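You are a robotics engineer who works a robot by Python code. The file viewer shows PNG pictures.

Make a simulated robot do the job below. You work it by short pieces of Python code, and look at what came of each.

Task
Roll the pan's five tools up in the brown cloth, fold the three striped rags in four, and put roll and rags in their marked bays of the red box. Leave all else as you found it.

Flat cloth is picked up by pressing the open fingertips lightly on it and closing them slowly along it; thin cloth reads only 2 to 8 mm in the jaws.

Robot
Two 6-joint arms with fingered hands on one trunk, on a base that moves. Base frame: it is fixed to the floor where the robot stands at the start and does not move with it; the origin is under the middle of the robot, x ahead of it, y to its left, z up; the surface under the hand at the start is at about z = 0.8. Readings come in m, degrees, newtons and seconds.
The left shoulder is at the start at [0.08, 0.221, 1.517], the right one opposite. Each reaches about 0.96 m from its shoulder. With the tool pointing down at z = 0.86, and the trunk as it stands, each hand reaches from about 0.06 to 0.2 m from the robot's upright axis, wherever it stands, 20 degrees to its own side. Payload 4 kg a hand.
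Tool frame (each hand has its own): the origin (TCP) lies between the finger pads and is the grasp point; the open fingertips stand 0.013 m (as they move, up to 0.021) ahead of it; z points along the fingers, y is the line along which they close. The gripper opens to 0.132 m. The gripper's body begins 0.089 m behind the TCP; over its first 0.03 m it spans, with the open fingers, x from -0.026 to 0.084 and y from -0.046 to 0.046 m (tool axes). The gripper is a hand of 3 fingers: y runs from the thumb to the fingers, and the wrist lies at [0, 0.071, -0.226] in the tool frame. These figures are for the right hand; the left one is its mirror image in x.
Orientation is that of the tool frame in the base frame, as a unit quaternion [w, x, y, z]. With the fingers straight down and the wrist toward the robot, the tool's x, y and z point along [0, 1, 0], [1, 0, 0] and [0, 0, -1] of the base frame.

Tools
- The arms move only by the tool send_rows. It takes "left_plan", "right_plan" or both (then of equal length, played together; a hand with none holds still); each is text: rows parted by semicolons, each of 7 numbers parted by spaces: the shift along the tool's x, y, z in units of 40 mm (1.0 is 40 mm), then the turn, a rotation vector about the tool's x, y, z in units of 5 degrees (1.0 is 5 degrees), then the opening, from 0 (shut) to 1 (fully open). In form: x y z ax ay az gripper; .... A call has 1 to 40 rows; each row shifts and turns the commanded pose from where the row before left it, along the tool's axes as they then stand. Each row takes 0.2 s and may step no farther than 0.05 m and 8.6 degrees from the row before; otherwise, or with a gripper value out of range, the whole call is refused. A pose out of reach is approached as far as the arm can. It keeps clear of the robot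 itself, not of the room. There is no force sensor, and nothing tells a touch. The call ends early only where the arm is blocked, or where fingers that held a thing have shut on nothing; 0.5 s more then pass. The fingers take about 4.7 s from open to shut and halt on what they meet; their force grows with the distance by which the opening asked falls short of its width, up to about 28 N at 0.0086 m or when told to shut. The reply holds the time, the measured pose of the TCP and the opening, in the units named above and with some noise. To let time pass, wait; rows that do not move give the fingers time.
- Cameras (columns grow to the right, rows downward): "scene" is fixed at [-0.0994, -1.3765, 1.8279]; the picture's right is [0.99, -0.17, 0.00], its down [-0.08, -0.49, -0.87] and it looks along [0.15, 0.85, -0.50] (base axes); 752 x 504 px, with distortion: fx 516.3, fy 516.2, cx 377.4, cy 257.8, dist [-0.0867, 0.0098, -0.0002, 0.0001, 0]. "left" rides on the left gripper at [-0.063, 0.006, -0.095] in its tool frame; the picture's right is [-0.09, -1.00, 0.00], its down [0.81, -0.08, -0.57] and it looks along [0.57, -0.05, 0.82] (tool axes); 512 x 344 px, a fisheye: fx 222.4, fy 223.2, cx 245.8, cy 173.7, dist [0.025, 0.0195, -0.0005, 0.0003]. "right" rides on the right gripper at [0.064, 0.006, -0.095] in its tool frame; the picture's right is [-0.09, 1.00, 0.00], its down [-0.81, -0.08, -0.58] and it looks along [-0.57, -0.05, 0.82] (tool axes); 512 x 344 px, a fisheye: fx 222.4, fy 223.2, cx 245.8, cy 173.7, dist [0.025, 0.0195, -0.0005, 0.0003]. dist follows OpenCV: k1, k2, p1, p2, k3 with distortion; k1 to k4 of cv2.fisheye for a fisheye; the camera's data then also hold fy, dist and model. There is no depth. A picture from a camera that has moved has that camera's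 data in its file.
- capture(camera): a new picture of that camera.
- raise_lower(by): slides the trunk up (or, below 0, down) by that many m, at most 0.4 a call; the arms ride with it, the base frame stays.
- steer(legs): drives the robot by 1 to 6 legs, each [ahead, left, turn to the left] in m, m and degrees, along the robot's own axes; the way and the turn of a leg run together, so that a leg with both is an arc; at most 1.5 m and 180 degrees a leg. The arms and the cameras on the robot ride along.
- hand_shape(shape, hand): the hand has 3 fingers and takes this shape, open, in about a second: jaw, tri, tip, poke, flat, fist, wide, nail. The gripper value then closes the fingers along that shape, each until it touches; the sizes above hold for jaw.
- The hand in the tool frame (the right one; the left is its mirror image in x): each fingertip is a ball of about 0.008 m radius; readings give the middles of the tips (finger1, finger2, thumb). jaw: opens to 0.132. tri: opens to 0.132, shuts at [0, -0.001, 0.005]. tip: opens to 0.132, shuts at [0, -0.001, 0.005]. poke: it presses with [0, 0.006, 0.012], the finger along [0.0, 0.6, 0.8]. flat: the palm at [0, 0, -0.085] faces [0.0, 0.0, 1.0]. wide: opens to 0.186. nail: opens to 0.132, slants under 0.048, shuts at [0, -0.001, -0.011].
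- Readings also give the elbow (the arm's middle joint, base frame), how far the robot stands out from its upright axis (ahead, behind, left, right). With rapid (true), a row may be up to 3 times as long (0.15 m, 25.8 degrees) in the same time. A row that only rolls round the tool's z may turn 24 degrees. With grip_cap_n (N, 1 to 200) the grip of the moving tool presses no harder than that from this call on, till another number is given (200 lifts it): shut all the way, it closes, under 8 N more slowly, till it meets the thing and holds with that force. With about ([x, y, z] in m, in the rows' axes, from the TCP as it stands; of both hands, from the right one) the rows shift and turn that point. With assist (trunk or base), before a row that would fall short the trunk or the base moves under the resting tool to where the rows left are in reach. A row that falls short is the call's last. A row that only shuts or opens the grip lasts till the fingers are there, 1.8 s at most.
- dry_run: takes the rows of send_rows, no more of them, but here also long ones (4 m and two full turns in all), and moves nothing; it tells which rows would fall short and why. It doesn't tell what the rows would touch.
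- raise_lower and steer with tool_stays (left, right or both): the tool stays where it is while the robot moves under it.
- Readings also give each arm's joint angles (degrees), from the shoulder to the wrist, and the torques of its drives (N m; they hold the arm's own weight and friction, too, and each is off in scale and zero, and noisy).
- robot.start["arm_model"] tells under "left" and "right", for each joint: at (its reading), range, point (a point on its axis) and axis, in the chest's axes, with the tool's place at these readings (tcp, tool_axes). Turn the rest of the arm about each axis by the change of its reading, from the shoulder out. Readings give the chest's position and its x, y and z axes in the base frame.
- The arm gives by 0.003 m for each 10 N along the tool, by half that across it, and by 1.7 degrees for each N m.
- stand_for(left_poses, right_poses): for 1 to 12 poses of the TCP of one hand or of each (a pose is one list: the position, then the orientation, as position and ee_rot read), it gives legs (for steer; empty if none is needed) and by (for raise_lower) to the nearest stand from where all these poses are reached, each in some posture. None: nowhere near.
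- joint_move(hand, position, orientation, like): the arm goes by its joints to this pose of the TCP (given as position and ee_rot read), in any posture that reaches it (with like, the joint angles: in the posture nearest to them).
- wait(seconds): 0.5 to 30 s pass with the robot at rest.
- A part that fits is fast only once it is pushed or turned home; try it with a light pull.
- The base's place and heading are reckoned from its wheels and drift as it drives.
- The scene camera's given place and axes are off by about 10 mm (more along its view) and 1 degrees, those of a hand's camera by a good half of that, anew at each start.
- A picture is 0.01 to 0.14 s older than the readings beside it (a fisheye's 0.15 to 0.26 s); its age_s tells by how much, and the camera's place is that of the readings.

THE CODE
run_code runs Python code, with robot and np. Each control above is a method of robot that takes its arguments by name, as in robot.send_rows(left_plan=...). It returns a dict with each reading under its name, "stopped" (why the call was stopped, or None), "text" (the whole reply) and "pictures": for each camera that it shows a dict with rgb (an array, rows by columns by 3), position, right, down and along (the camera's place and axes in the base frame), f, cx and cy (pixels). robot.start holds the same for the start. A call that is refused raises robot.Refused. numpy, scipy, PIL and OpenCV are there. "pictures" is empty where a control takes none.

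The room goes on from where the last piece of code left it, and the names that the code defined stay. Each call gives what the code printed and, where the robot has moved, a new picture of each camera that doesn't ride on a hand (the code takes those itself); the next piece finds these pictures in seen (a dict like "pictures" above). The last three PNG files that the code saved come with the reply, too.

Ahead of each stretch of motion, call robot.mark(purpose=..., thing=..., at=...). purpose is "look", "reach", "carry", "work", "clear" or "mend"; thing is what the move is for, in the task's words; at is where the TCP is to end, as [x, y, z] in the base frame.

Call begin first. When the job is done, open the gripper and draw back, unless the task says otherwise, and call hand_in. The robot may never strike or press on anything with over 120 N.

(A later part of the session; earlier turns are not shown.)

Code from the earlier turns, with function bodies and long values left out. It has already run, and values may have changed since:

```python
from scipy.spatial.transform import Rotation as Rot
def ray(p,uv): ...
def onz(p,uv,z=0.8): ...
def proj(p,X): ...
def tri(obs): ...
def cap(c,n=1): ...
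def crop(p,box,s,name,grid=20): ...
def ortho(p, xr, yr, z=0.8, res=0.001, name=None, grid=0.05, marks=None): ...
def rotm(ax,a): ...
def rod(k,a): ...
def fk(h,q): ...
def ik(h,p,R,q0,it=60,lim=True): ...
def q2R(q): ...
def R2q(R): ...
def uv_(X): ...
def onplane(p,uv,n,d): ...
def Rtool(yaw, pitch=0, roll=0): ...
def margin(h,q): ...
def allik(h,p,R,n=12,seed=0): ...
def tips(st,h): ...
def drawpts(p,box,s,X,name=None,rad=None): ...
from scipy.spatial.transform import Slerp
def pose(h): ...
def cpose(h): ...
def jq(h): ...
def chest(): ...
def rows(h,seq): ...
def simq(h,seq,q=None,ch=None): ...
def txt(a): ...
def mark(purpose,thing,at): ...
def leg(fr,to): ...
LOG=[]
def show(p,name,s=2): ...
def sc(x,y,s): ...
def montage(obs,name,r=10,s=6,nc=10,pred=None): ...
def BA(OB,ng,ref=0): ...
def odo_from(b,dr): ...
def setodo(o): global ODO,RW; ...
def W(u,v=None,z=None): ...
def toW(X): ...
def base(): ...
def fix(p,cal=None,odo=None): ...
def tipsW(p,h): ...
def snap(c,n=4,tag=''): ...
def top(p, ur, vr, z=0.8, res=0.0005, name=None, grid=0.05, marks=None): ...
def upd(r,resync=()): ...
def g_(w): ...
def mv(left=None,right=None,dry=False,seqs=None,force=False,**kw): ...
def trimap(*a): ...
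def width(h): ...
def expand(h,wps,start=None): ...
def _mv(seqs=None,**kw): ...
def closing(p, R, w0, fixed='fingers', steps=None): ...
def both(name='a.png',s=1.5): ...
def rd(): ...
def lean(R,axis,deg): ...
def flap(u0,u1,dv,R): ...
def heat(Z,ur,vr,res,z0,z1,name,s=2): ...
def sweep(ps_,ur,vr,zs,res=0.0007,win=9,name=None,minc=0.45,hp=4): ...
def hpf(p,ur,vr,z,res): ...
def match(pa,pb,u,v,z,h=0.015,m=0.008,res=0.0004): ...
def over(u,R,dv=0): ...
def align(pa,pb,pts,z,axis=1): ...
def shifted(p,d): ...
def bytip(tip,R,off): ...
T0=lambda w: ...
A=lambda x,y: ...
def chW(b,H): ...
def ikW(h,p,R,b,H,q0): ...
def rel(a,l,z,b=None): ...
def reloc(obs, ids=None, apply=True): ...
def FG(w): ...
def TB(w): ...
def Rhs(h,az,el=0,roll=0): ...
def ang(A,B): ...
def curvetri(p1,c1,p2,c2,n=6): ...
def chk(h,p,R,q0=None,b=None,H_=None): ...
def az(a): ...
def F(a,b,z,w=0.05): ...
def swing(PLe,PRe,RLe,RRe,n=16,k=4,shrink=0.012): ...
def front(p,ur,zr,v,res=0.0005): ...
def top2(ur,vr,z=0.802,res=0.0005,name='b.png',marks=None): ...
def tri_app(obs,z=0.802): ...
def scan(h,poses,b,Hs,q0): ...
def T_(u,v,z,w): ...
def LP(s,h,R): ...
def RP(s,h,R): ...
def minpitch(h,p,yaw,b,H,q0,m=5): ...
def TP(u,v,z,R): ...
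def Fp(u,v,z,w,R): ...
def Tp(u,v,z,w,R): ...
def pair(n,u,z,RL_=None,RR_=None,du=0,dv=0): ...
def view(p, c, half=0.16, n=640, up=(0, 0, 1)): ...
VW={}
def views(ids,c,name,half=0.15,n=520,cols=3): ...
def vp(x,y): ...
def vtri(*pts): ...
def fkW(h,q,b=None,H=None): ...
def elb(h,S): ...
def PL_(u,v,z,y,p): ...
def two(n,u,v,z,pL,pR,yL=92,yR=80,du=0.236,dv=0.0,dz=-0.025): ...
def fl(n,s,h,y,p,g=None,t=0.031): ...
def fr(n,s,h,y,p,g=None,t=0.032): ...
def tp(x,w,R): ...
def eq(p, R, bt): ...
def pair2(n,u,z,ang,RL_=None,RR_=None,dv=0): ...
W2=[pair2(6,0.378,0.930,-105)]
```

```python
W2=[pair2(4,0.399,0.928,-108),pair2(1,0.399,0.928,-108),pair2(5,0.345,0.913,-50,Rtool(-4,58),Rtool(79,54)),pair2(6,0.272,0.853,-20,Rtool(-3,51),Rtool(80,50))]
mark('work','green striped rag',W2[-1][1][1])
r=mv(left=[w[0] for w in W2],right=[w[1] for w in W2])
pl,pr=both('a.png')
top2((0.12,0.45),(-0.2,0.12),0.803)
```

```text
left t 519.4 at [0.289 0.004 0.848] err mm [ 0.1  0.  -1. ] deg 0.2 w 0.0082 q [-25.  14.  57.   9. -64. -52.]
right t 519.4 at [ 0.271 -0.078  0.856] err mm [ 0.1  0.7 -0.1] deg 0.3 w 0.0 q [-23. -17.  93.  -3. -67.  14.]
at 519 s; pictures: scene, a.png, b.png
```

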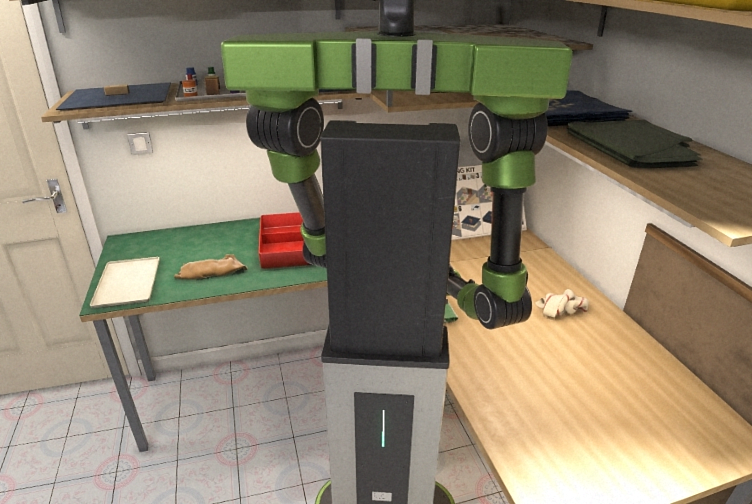

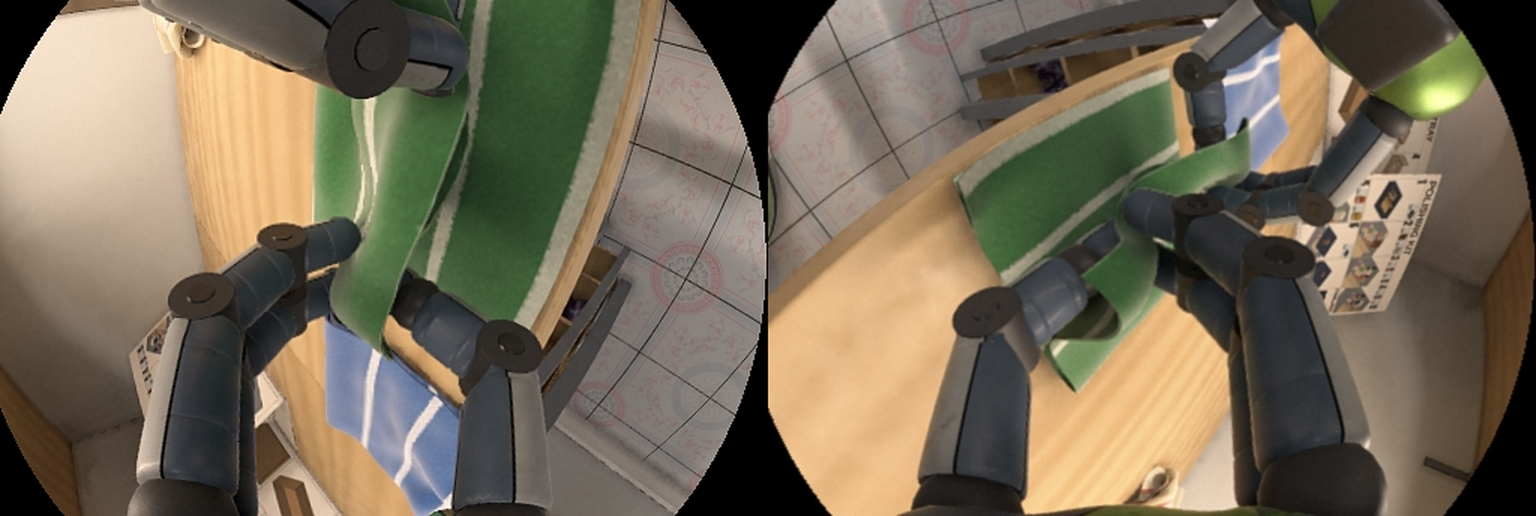

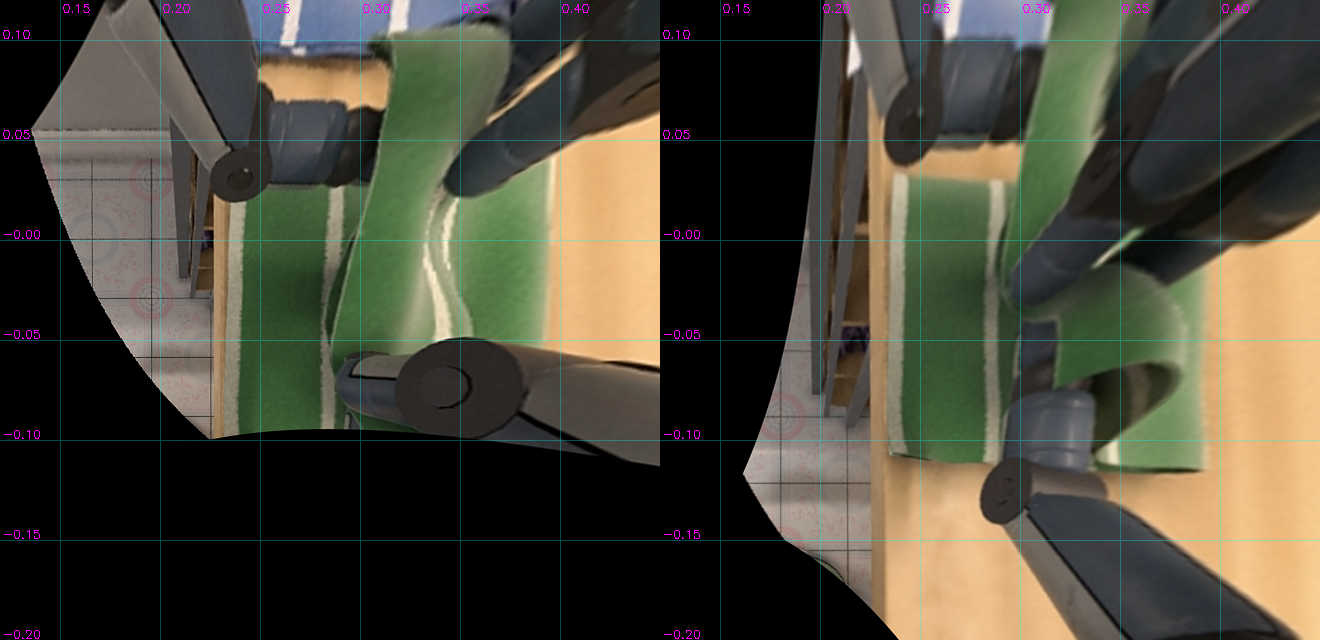

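```python
vL,vR=0.005,-0.075
W2=[pair2(4,0.259,0.833,-8,Rtool(-2,46),Rtool(82,46)),pair2(4,0.252,0.8205,0,Rtool(-2,44),Rtool(83,44))]
mark('work','green striped rag',W2[-1][1][1])
r=mv(left=[w[0] for w in W2],right=[w[1] for w in W2])
pl,pr=both('a.png')
top2((0.12,0.45),(-0.2,0.12),0.81)
rd()
```

```text
left t 521.6 at [0.27  0.005 0.823] err mm [-0.   0.3 -0.8] deg 0.1 w 0.0082 q [-26.  16.  53.   3. -66. -48.]
right t 521.6 at [ 0.252 -0.077  0.824] err mm [ 0.1  1.1 -0.2] deg 0.3 w 0.0 q [-25. -12.  86.  -1. -70.  13.]
left tipsW [[0.2777, -0.0065, 0.8269], [0.2787, 0.0172, 0.8269], [0.2664, 0.0055, 0.8186]] tool [[-0.0117, 0.008, 0.0027], [0.012, 0.0081, 0.0028], [-0.0001, -0.0062, 0.0005]] tq [0.15, 14.55, -0.64, 6.75, 0.0, 0.21, 0.1]
right tipsW [[0.2412, -0.0686, 0.8246], [0.2642, -0.07, 0.8244], [0.2517, -0.0779, 0.818]] tool [[0.0115, 0.0058, 0.0046], [-0.0115, 0.0067, 0.0058], [-0.0001, -0.0044, 0.0039]] tq [3.39, 5.87, 0.34, 5.61, -0.28, -0.26, 0.0]
at 522 s; pictures: scene, a.png, b.png
```

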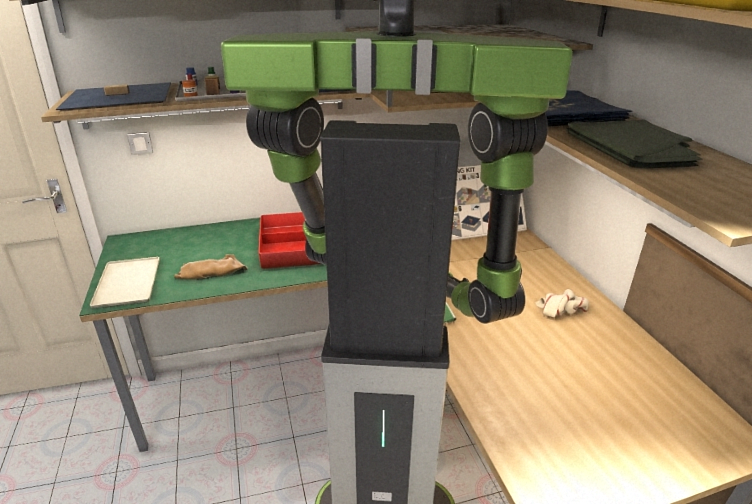

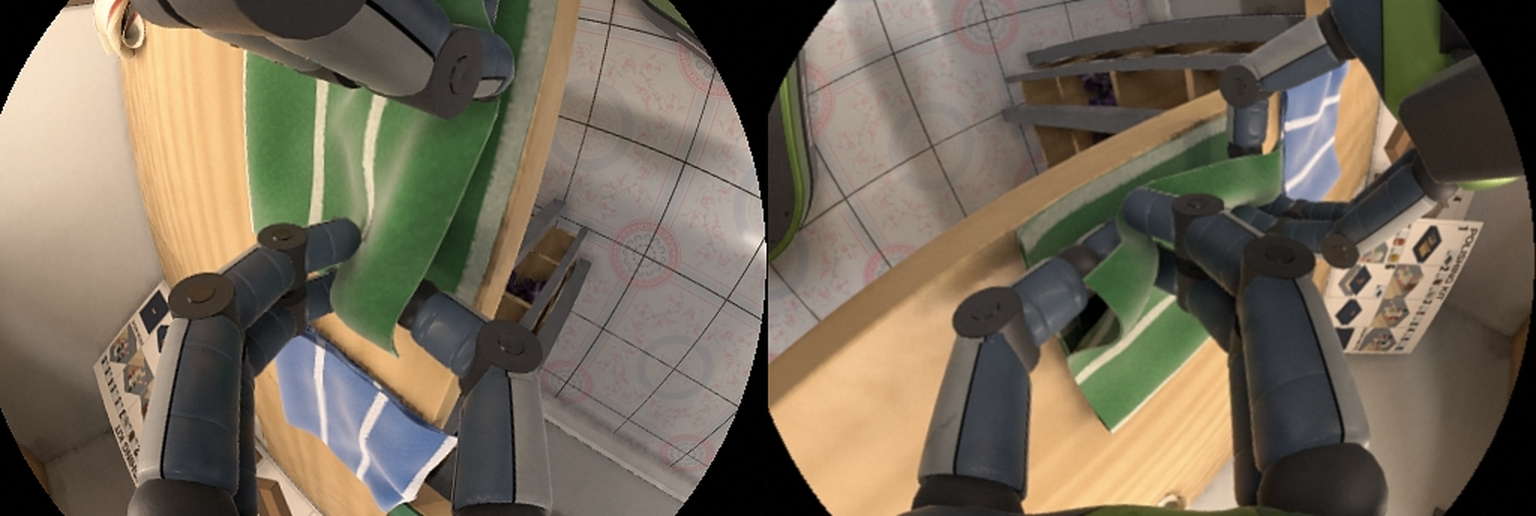

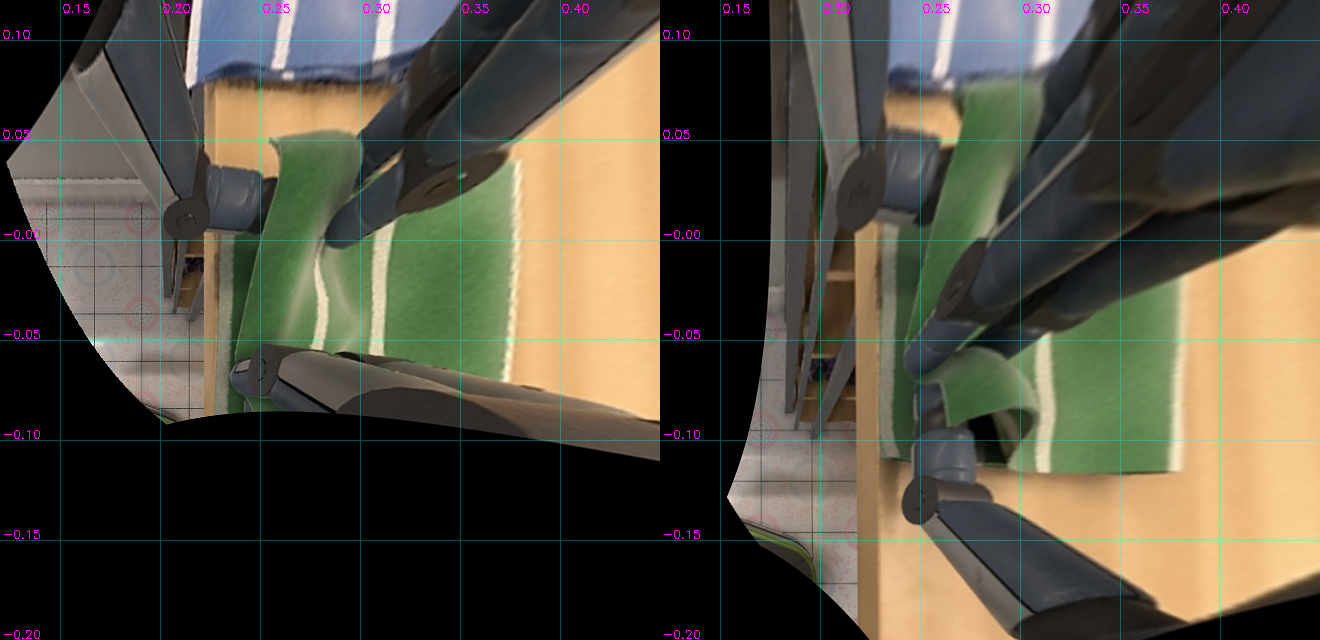

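```python
PL_,RL_=cpose('left');PR_,RR_=cpose('right');tl=PL_+RL_@TB(0);tr=PR_+RR_@TB(0);print(tl,tr)
wo=0.018
L=[(4,tp(tl,wo,RL_),RL_,g_(wo)),(8,tp(tl+[-0.008,0.046,-0.001],wo,RL_),RL_,None),(4,tp(tl+[-0.02,0.056,0.035],wo,RL_),RL_,None)]
R_=[(4,tp(tr,wo,RR_),RR_,g_(wo)),(8,tp(tr+[-0.008,-0.056,-0.001],wo,RR_),RR_,None),(4,tp(tr+[-0.012,-0.07,0.035],wo,RR_),RR_,None)]
mark('clear','green striped rag',R_[-1][1])
r=mv(left=L,right=R_)
pl,pr=both('a.png')
top2((0.12,0.45),(-0.2,0.12),0.808)
```

```text
[0.267 0.005 0.815] [ 0.251 -0.082  0.815]
left t 525.4 at [0.257 0.061 0.864] err mm [-0.2  0.3 -1.2] deg 0.2 w 0.0175 q [-20.  19.  56.   3. -73. -53.]
right t 525.4 at [ 0.241 -0.141  0.865] err mm [ 0.2  1.3 -0.7] deg 0.4 w 0.0199 q [-30. -24. 102.  -1. -75.  18.]
at 525 s; pictures: scene, a.png, b.png
```

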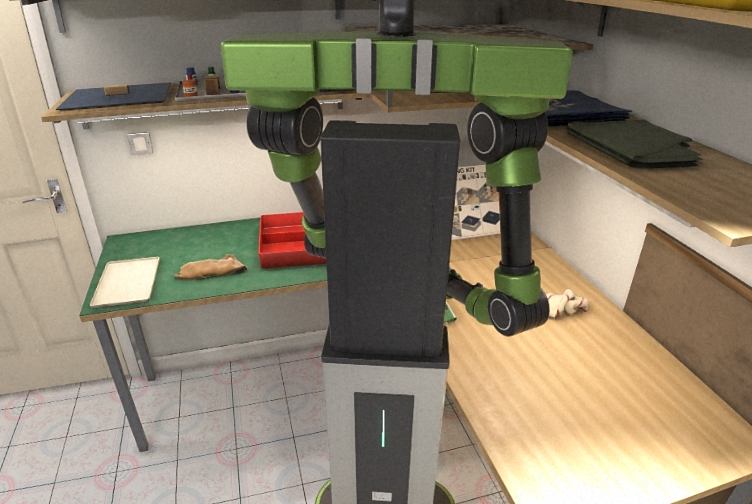

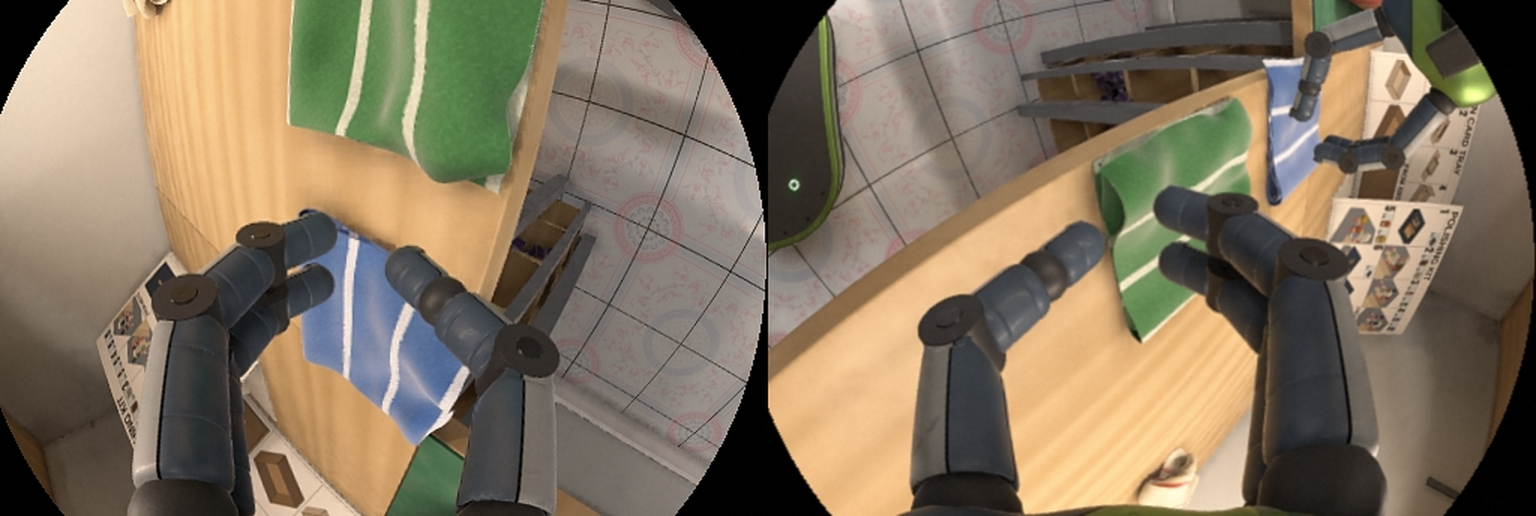

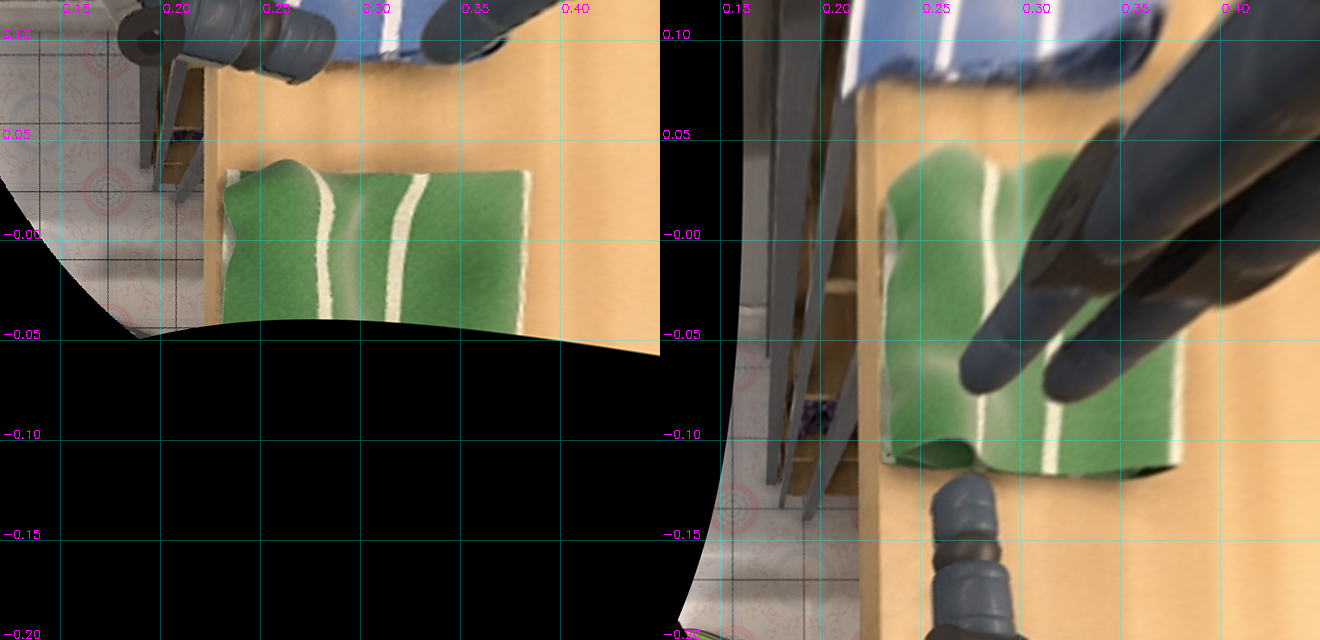

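```python
views([pl,pr],(0.30,-0.04,0.805),'c.png',half=0.11,n=700,cols=2)
ps=snap('scene',8)
crop(ps,(520,275,610,335),12,'b.png',grid=10);
views([263,265,251,252,274,273],(0.76,-0.15,0.82),'a.png',half=0.14,n=500,cols=3)
```

```text
at 525 s; pictures: c.png, b.png, a.png
```

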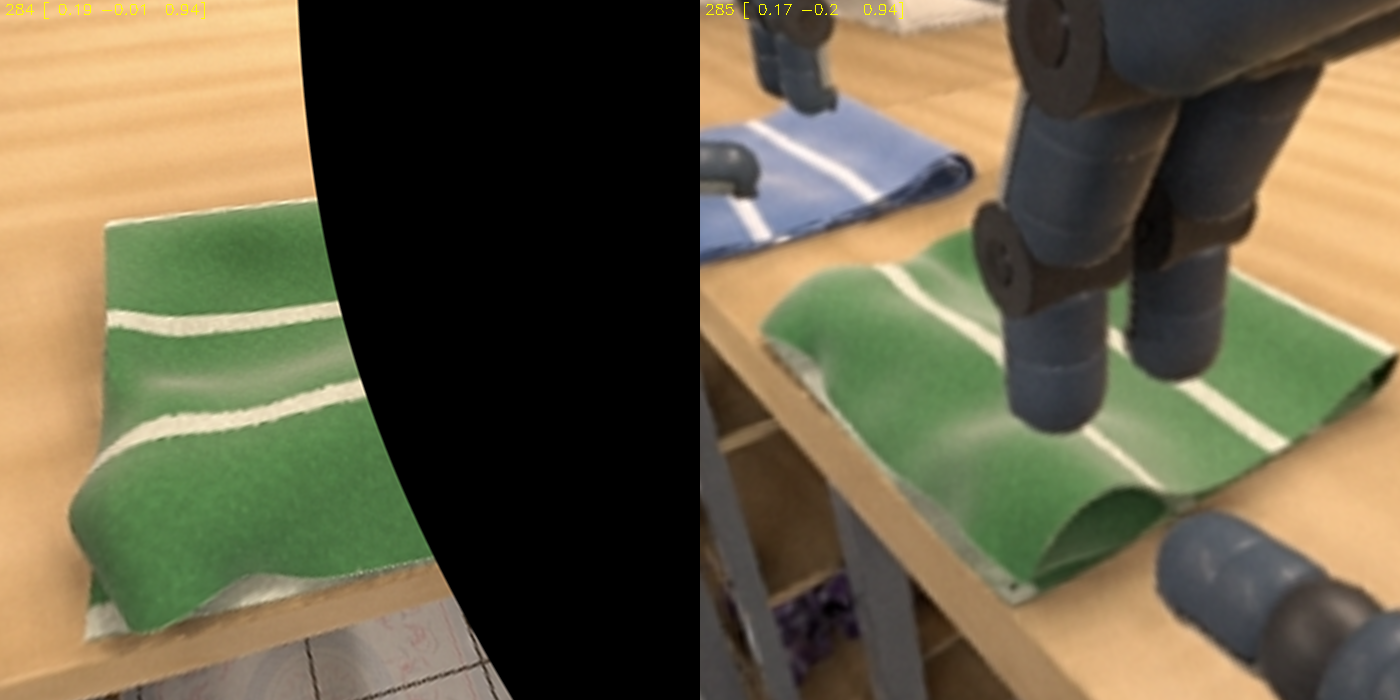

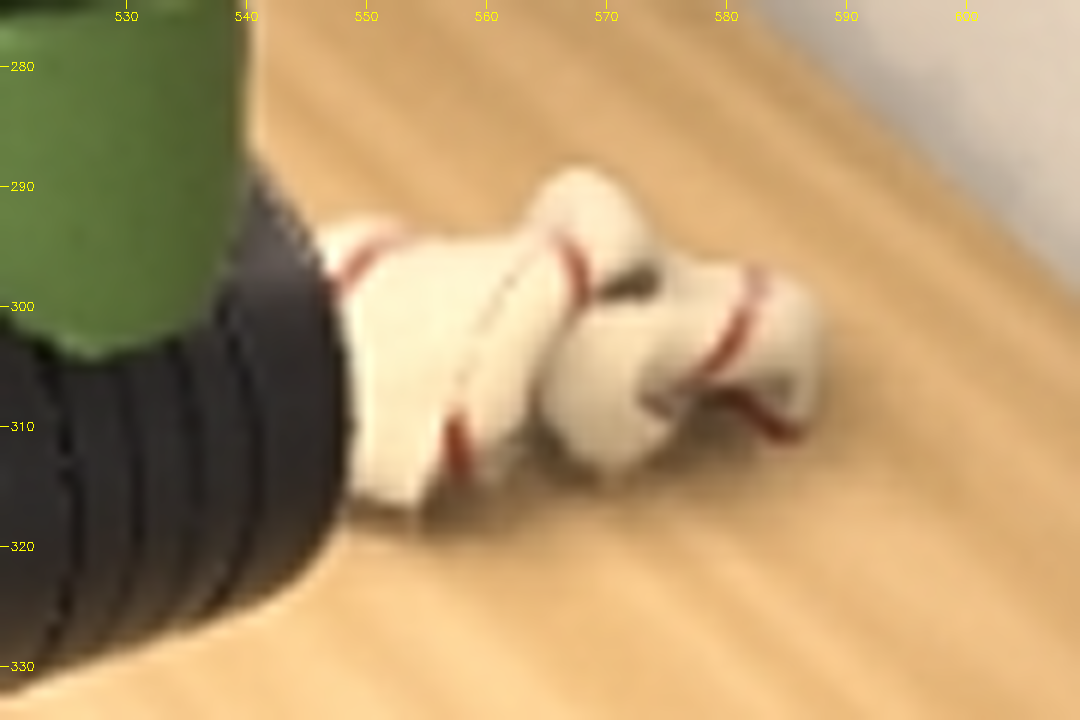

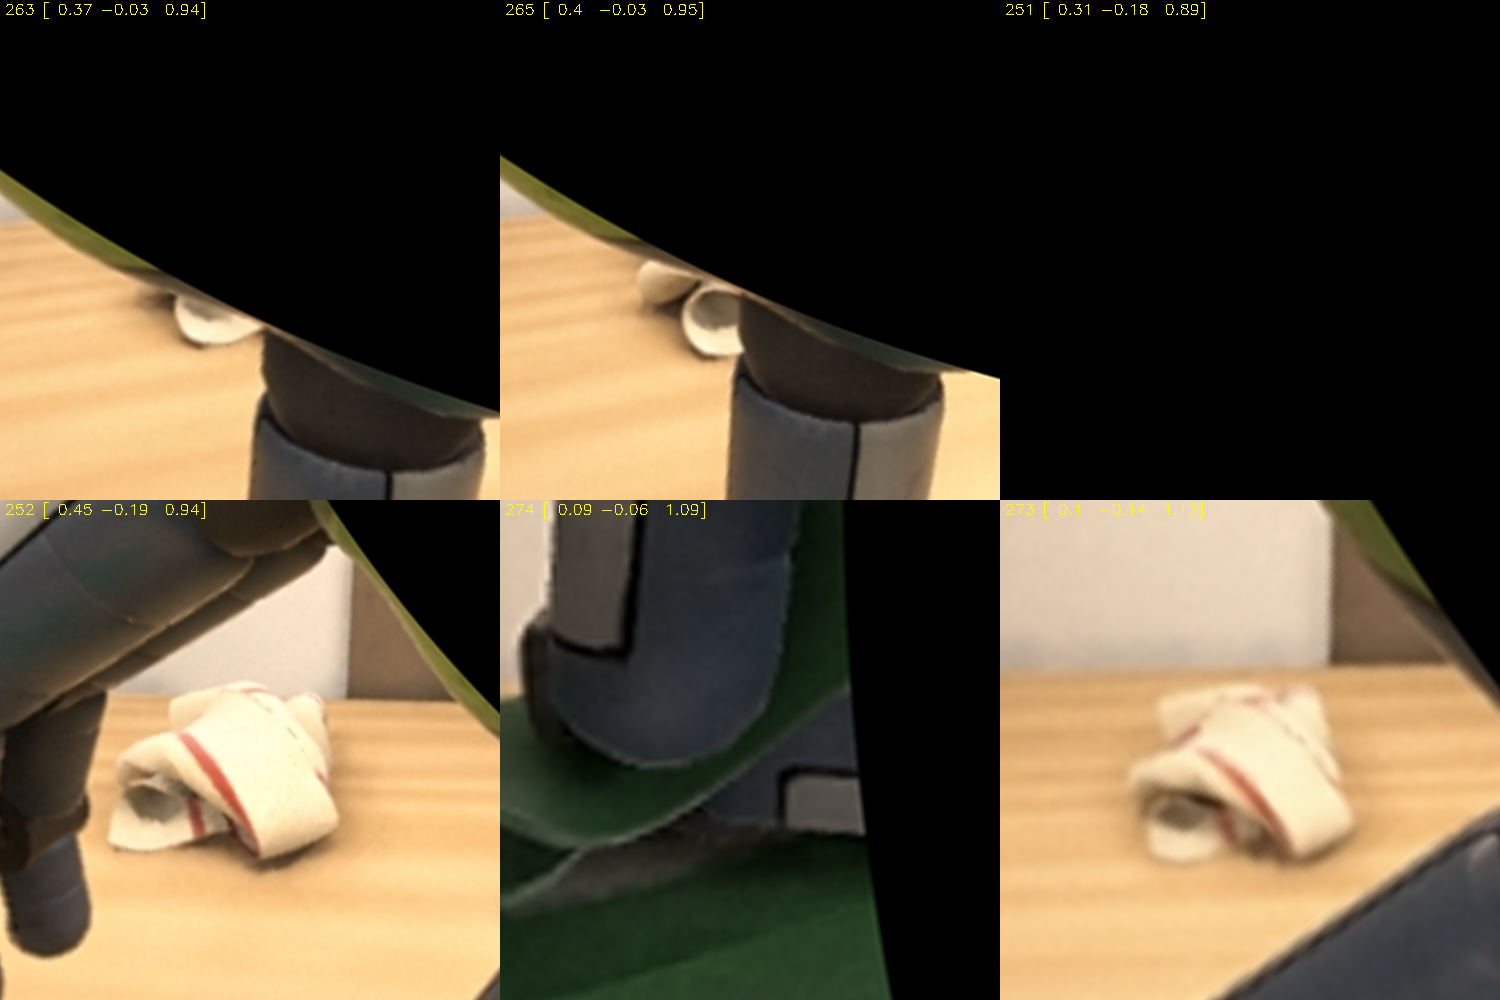

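```python
C0=np.array([0.76,-0.15,0.82]);cand=[]
for i,p in enumerate(LOG):
    if p['cam']=='scene':continue
    q=fix(p);d=np.linalg.norm(np.array(q['position'])-C0);uv=proj(q,[C0])[0]
    if d<0.5 and 30<uv[0]<480 and 20<uv[1]<325: cand.append((round(d,2),i,np.round(q['position'],2).tolist(),uv.round().tolist()))
for c in sorted(cand):print(c)
```

```text
(np.float64(0.33), 217, [0.57, -0.19, 1.08], [383.0, 242.0])
(np.float64(0.33), 219, [0.57, -0.19, 1.08], [383.0, 242.0])
(np.float64(0.34), 252, [0.45, -0.19, 0.94], [276.0, 266.0])
(np.float64(0.38), 2, [0.58, 0.08, 1.06], [386.0, 187.0])
(np.float64(0.38), 209, [0.43, -0.07, 0.98], [265.0, 251.0])
(np.float64(0.38), 211, [0.43, -0.07, 0.98], [265.0, 251.0])
(np.float64(0.38), 213, [0.43, -0.07, 0.98], [265.0, 251.0])
(np.float64(0.38), 215, [0.43, -0.07, 0.98], [265.0, 251.0])
(np.float64(0.38), 248, [0.4, -0.1, 0.93], [241.0, 324.0])
(np.float64(0.38), 250, [0.39, -0.14, 0.9], [281.0, 308.0])
(np.float64(0.39), 165, [0.43, -0.04, 0.99], [174.0, 322.0])
(np.float64(0.39), 171, [0.43, -0.04, 0.99], [174.0, 322.0])
(np.float64(0.39), 173, [0.43, -0.04, 0.99], [174.0, 322.0])
(np.float64(0.39), 179, [0.43, -0.04, 0.99], [174.0, 322.0])
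(np.float64(0.47), 3, [0.35, -0.13, 1.04], [355.0, 24.0])
(np.float64(0.49), 279, [0.3, -0.14, 1.0], [220.0, 311.0])
(np.float64(0.5), 112, [0.36, 0.01, 1.08], [171.0, 305.0])
(np.float64(0.5), 116, [0.36, 0.01, 1.08], [171.0, 305.0])
at 525 s; pictures: none, as the robot has not moved
```

```python
views([217,252,2,209,250,ps],(0.745,-0.15,0.82),'a.png',half=0.11,n=600,cols=3)
```

```text
at 525 s; pictures: a.png
```

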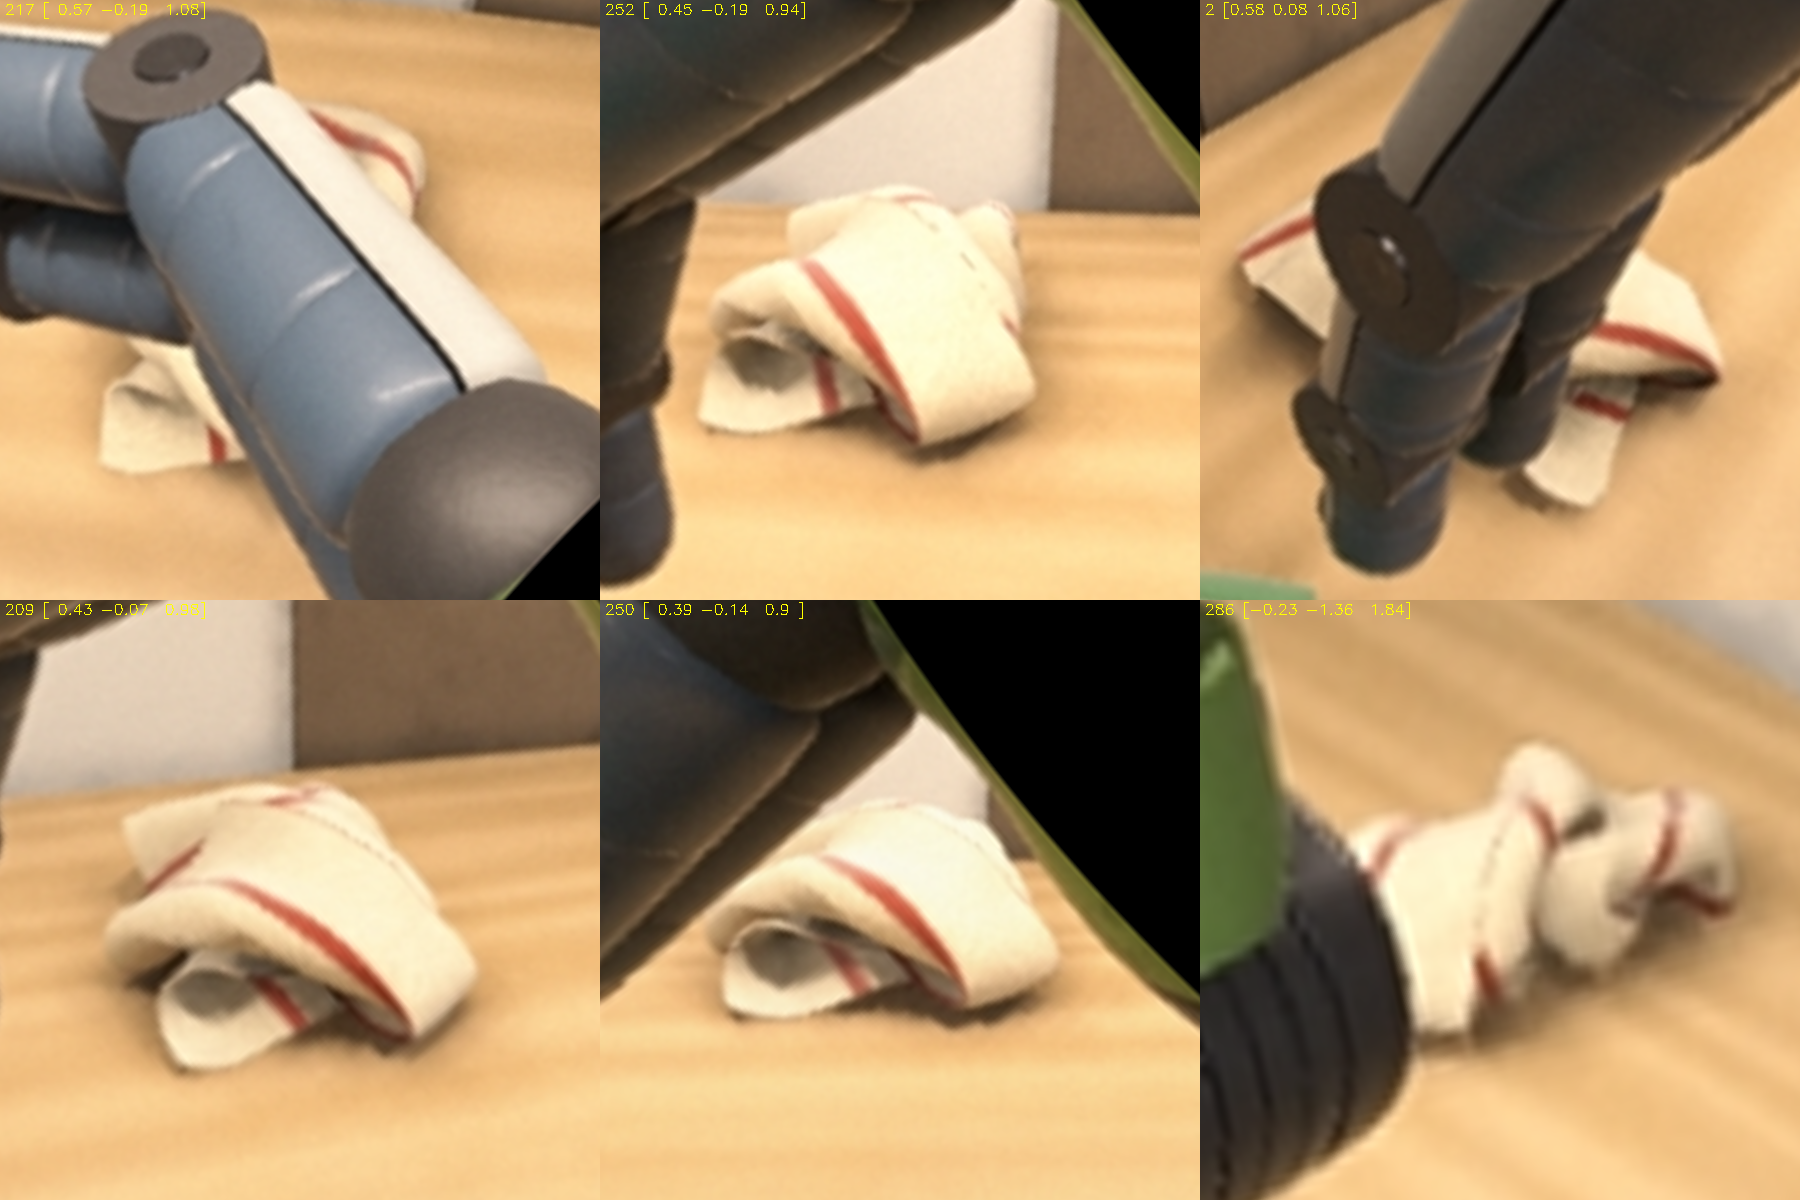

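```python
print('corner',vtri((103,468),(700,428),(1590,507),(185,1068),(728,1012)))
print('S5end',vtri((218,462),(830,413),(1626,412),(302,1028),(866,987)))
print('bigcorner',vtri((918,443),(1720,378),(410,1040),(965,1003)))
p0,p1,p3,p4=[VW[k][0] for k in (0,1,3,4)]
c1=[vp(*q)[1] for q in [(700,428),(705,385),(715,350),(735,332),(770,325),(800,335)]]
c2=[vp(*q)[1] for q in [(185,1068),(165,1035),(157,995),(170,968),(200,955),(245,960)]]
c0=[vp(*q)[1] for q in [(103,468),(101,420),(104,390),(120,370),(140,357)]]
X=curvetri(p0,c0,p1,c1,6)
X=curvetri(p0,c0,p3,c2,6)
```

```text
corner (array([ 0.674, -0.098,  0.803]), [[0.8, 1.1], [1.1, -0.1], [-0.5, -1.3], [-0.7, 0.0], [0.8, 0.7]])
S5end (array([ 0.683, -0.137,  0.807]), [[1.3, 1.3], [1.0, 0.2], [-0.8, -1.1], [-0.4, 1.0], [1.0, -1.0]])
bigcorner (array([ 0.664, -0.167,  0.809]), [[0.4, 0.2], [-0.1, -1.5], [-1.2, 1.3], [1.0, 0.4]])
[307.9 245.8] [ 0.673 -0.098  0.804] err 3.0 4
[312.1 240.8] [ 0.679 -0.097  0.813] err 3.7 26
[316.3 235.9] [ 0.694 -0.089  0.799] err 4.2 16
[321.1 231.5] [ 0.706 -0.086  0.796] err 3.6 22
[327.3 230.1] [ 0.708 -0.091  0.809] err 0.0 47
[333.7 230.8] [ 0.71  -0.1    0.819] err 0.0 74
[307.9 245.8] [ 0.672 -0.097  0.806] err 0.0 2
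[312.1 240.8] [ 0.68  -0.094  0.808] err 0.0 17
[316.3 235.9] [ 0.687 -0.092  0.814] err 0.0 35
[321.1 231.5] [ 0.689 -0.096  0.83 ] err 0.0 69
[327.3 230.1] [ 0.701 -0.096  0.823] err 0.8 68
[333.7 230.8] [ 0.72  -0.094  0.801] err 0.0 48
at 525 s; pictures: none, as the robot has not moved
```

```python
RG=Rhs('left',10,50)
poses=[((0.64,-0.10,0.87),RG),((0.688,-0.096,0.814),RG),((0.688,-0.096,0.814),Rhs('left',10,65)),((0.688,-0.096,0.814),Rhs('left',25,40)),((0.55,-0.12,1.0),Rtool(70,45)),((0.48,-0.1,1.22),Rtool(70,80))]
for b in [(0.03,-0.46,35),(0.08,-0.42,35),(0.10,-0.40,30),(0.10,-0.36,30),(0.10,-0.40,40)]:
    print(b);scan('left',poses,b,[1.543,1.47,1.42],[ -30,30,40,0,-60,60])
views([255,256,253,254],(0.27,0.19,0.62),'c.png',half=0.2,n=600,cols=2)
```

```text
(0.03, -0.46, 35)
1.543  | NO j3   0 | NO j3   0 | NO j3   0 | NO j3   7 | NO j5   5 | ok j5   9
1.47  | ok j3  43 | NO j3   3 | NO j3   3 | NO j3  17 | ok j5  11 | ok j5   0
1.42  | ok j5  50 | NO j3  20 | NO j3  20 | ok j3  26 | ok j5   3 | NO j5   0
(0.08, -0.42, 35)
1.543  | ok j3  41 | NO j3   1 | NO j3   0 | NO j3  20 | ok j5  18 | ok j5   4
1.47  | ok j5  54 | ok j3  21 | NO j3  23 | ok j3  33 | ok j5   6 | NO j5   0
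1.42  | ok j5  49 | ok j3  47 | ok j3  34 | ok j3  53 | NO j5   0 | NO j5   0
(0.1, -0.4, 30)
1.543  | ok j3  56 | NO j3  20 | NO j3  20 | NO j3   5 | NO j5   0 | NO j6   0
1.47  | ok j5  54 | ok j3  46 | ok j3  38 | ok j3  50 | ok j5   4 | NO j5   0
1.42  | ok j5  48 | ok j5  57 | ok j5  47 | ok j3  65 | NO j5   0 | NO j5   0
(0.1, -0.36, 30)
1.543  | ok j3  58 | NO j3  20 | NO j3  20 | NO j3  23 | ok j5  15 | NO j5   0
1.47  | ok j5  57 | ok j3  49 | ok j3  42 | ok j3  51 | ok j5   4 | NO j5   0
1.42  | ok j5  52 | ok j5  60 | ok j5  49 | ok j3  66 | NO j5   0 | NO j5   0
(0.1, -0.4, 40)
1.543  | ok j3  42 | NO j3   2 | NO j3   0 | NO j3   4 | NO j5   0 | NO j6   0
1.47  | ok j5  55 | ok j3  25 | NO j3   0 | NO j6   0 | ok j5   6 | NO j5   0
1.42  | ok j5  50 | ok j3  48 | ok j3  36 | ok j3  54 | NO j5   0 | NO j5   0
at 525 s; pictures: c.png
```

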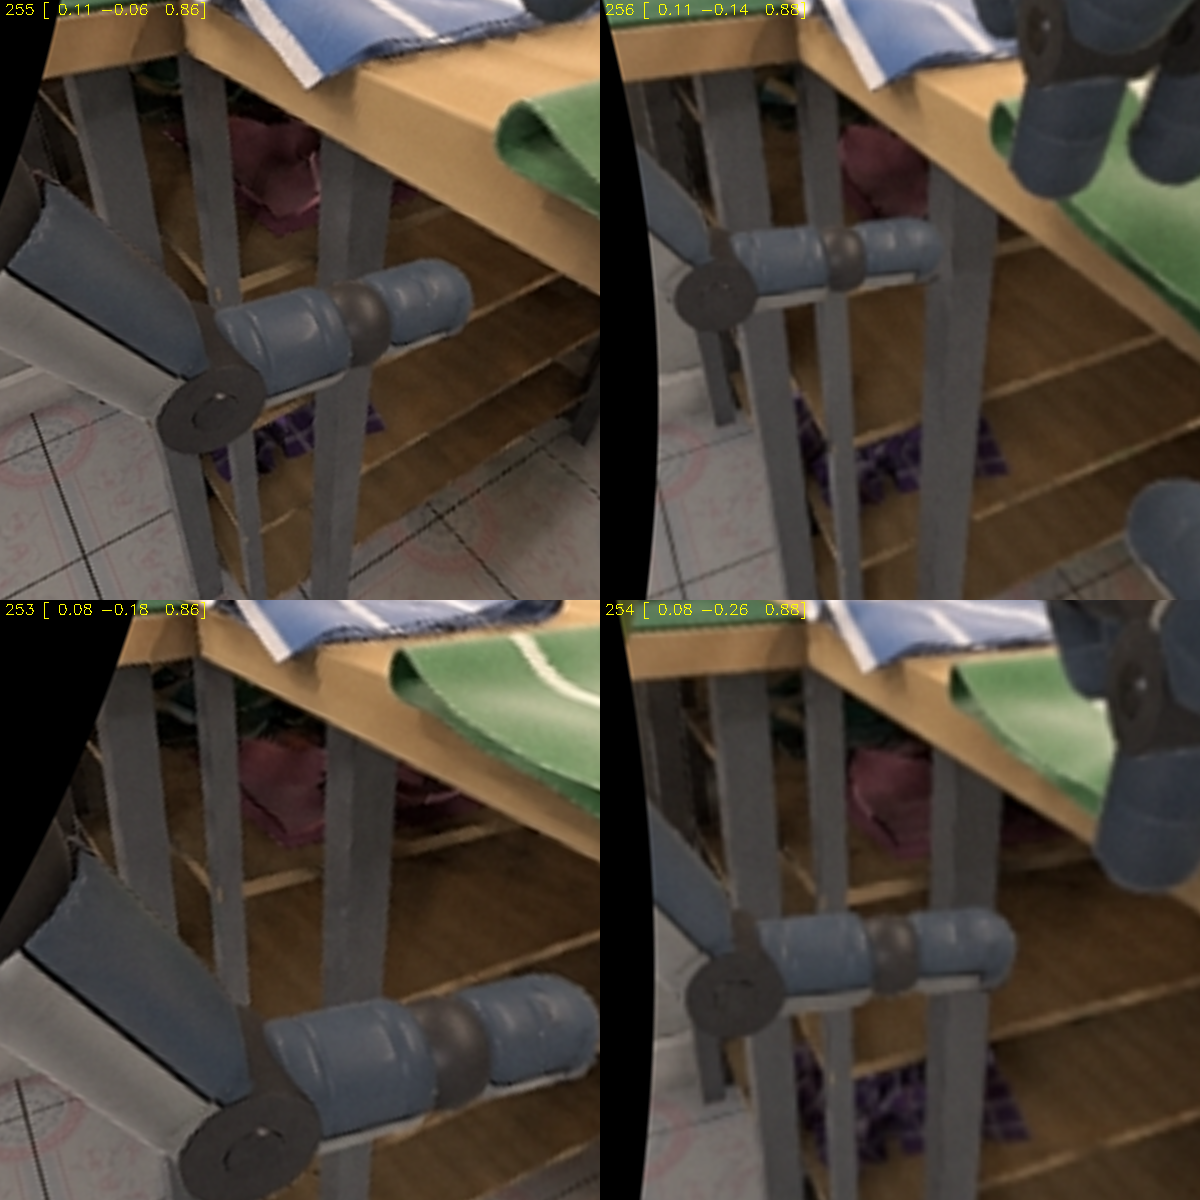

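```python
p=fix(LOG[255]);print(onz(p,[[419,160],[421,164],[419,168]],0.0).round(3))
p=fix(LOG[256]);print(onz(p,[[135,90],[135,94]],0.0).round(3))
# base outline: triangulate the red button and rim from pictures taken at one stand
print([(i,np.round(LOG[i]['base'],3).tolist()) for i in (236,239,241,245,247,249)])
ps0=fix(LOG[243]);im=top(ps0,(0.0,1.2),(-1.0,-0.4),0.799,0.0012,'b.png')
im=top(fix(LOG[241]),(-0.4,0.4),(-0.9,-0.2),0.25,0.001,'c.png')
pass
```

```text
[[0.333 0.203 0.   ]
 [0.319 0.213 0.   ]
 [0.32  0.23  0.   ]]
[[0.318 0.204 0.   ]
 [0.332 0.196 0.   ]]
[(236, [0.064, -0.475, 72.6]), (239, [0.034, -0.596, 72.5]), (241, [0.034, -0.596, 72.5]), (245, [0.034, -0.596, 72.5]), (247, [0.034, -0.596, 72.5]), (249, [0.034, -0.596, 72.5])]
at 525 s; pictures: b.png, c.png
```

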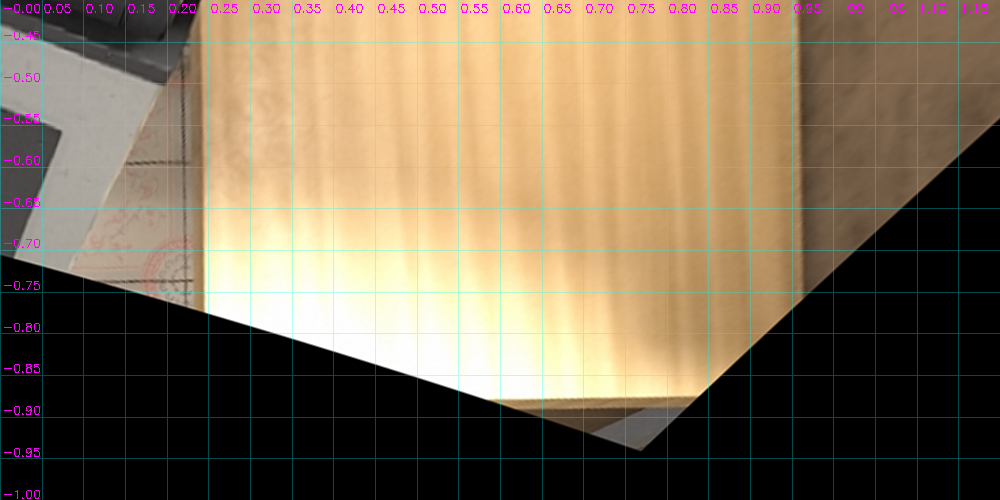

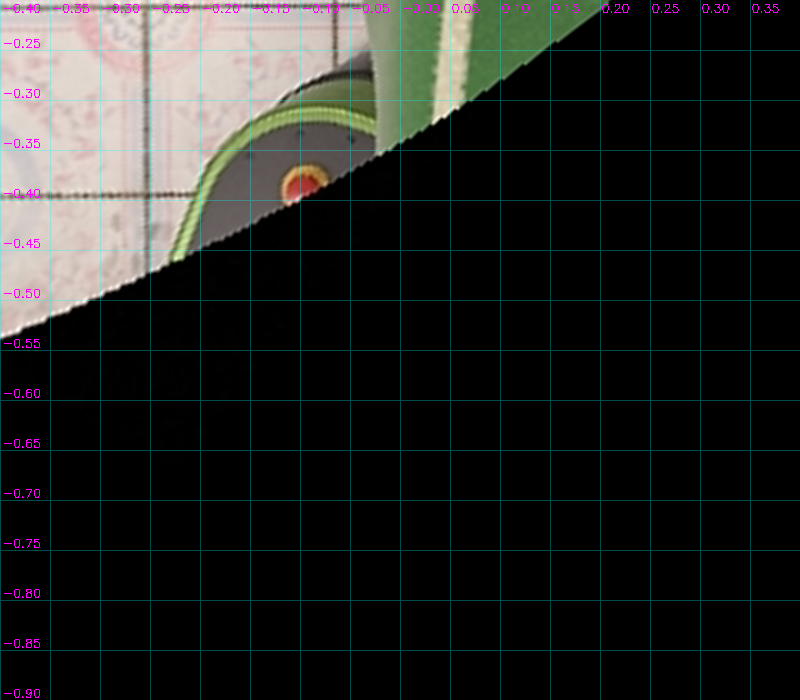

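```python
b4=(0.10,-0.38,30.0);dH=-0.09
RG=Rhs('left',10,50);RP=Rhs('right',52,32)
pLq,RLq=eq((0.635,-0.105,0.875-dH),RG,b4);pRq,RRq=eq((0.55,-0.33,0.92-dH),RP,b4)
print(pLq,pRq)
def mid(R0,R1,t): return Slerp([0,1],Rot.from_matrix([R0,R1]))(t).as_matrix()
L=[(5,(0.255,0.07,0.93),mid(cpose('left')[1],RLq,0.27),g_(0.036)),(13,pLq,RLq,None)]
R_=[(6,(0.28,-0.135,0.94),mid(cpose('right')[1],RRq,0.3),g_(0.04)),(12,pRq,RRq,None)]
S=mv(left=L,right=R_,dry=True)
print(leg(base(),b4))
```

```text
[0.257 0.096 0.965] [ 0.339 -0.13   1.01 ]
DRY: ["right hand would fall short: row 13, 14, 15, 16, 17, 18 (row 13: the arm would meet the robot's body; short by 0.007 m and 4.0 degrees; the last pose is in reach with the trunk moved by -0.2 m; with assist the robot looks for a place from which the rows are in reach)"]
left n 18 step 0.017 rot 7.4 ikerr 0.0000@17 margin [ 88.  73.  56. 116.  27. 112.] dq 7 qend [-18.   7.  83.  48. -62.  60.]
right n 18 step 0.017 rot 5.0 ikerr 0.0000@3 margin [ 79.  39.  31.  98.  21. 156.] dq 4 qend [ 28. -26. 112.  66. -93.  16.]
[0.10929665510380644, -0.0033938294669414665, -40.49943753378574]
at 525 s; pictures: scene
```

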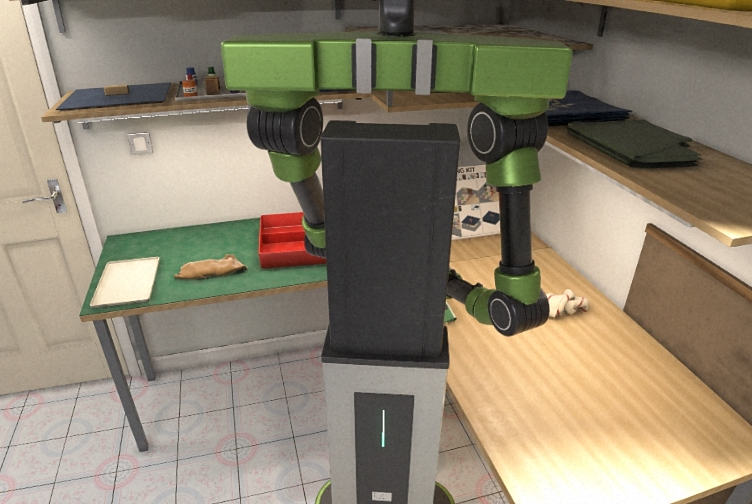

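```python
pRq,RRq=eq((0.61,-0.30,0.92-dH),RP,b4)
R_=[(6,(0.275,-0.115,0.94),mid(cpose('right')[1],RRq,0.3),g_(0.04)),(12,pRq,RRq,None)]
S=mv(left=L,right=R_,dry=True)
mark('reach','cream striped rag',(0.635,-0.105,0.875))
r=mv(left=L,right=R_)
r=robot.steer(legs=[leg(base(),b4)]);upd(r,('left','right'));print(r['stopped'],base())
r=robot.raise_lower(by=dH);upd(r,('left','right'));print(r['stopped'],pose('left')[0],pose('right')[0],chest()[0])
pl,pr=both('a.png')
views([pl,pr],(0.70,-0.12,0.815),'c.png',half=0.08,n=760,cols=2)
```

```text
left n 18 step 0.017 rot 7.4 ikerr 0.0000@17 margin [ 88.  73.  56. 116.  27. 112.] dq 7 qend [-18.   7.  83.  48. -62.  60.]
right n 18 step 0.017 rot 5.0 ikerr 0.0000@8 margin [ 81.  41.  34.  98.  24. 151.] dq 4 qend [ 22. -17. 106.  66. -89.  21.]
left t 529.6 at [0.258 0.096 0.963] err mm [ 0.5 -0.6 -1.6] deg 0.4 w 0.0347 q [-18.   7.  83.  48. -62.  60.]
right t 529.6 at [ 0.365 -0.067  1.01 ] err mm [-0.1  1.6 -0.5] deg 0.3 w 0.0413 q [ 22. -17. 106.  66. -89.  22.]
None (0.10003074423517182, -0.37609092348989276, 30.199437533785733)
None [ 0.631 -0.103  0.875] [ 0.608 -0.297  0.921] [ 0.133 -0.39   1.453]
at 534 s; pictures: scene, a.png, c.png
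```

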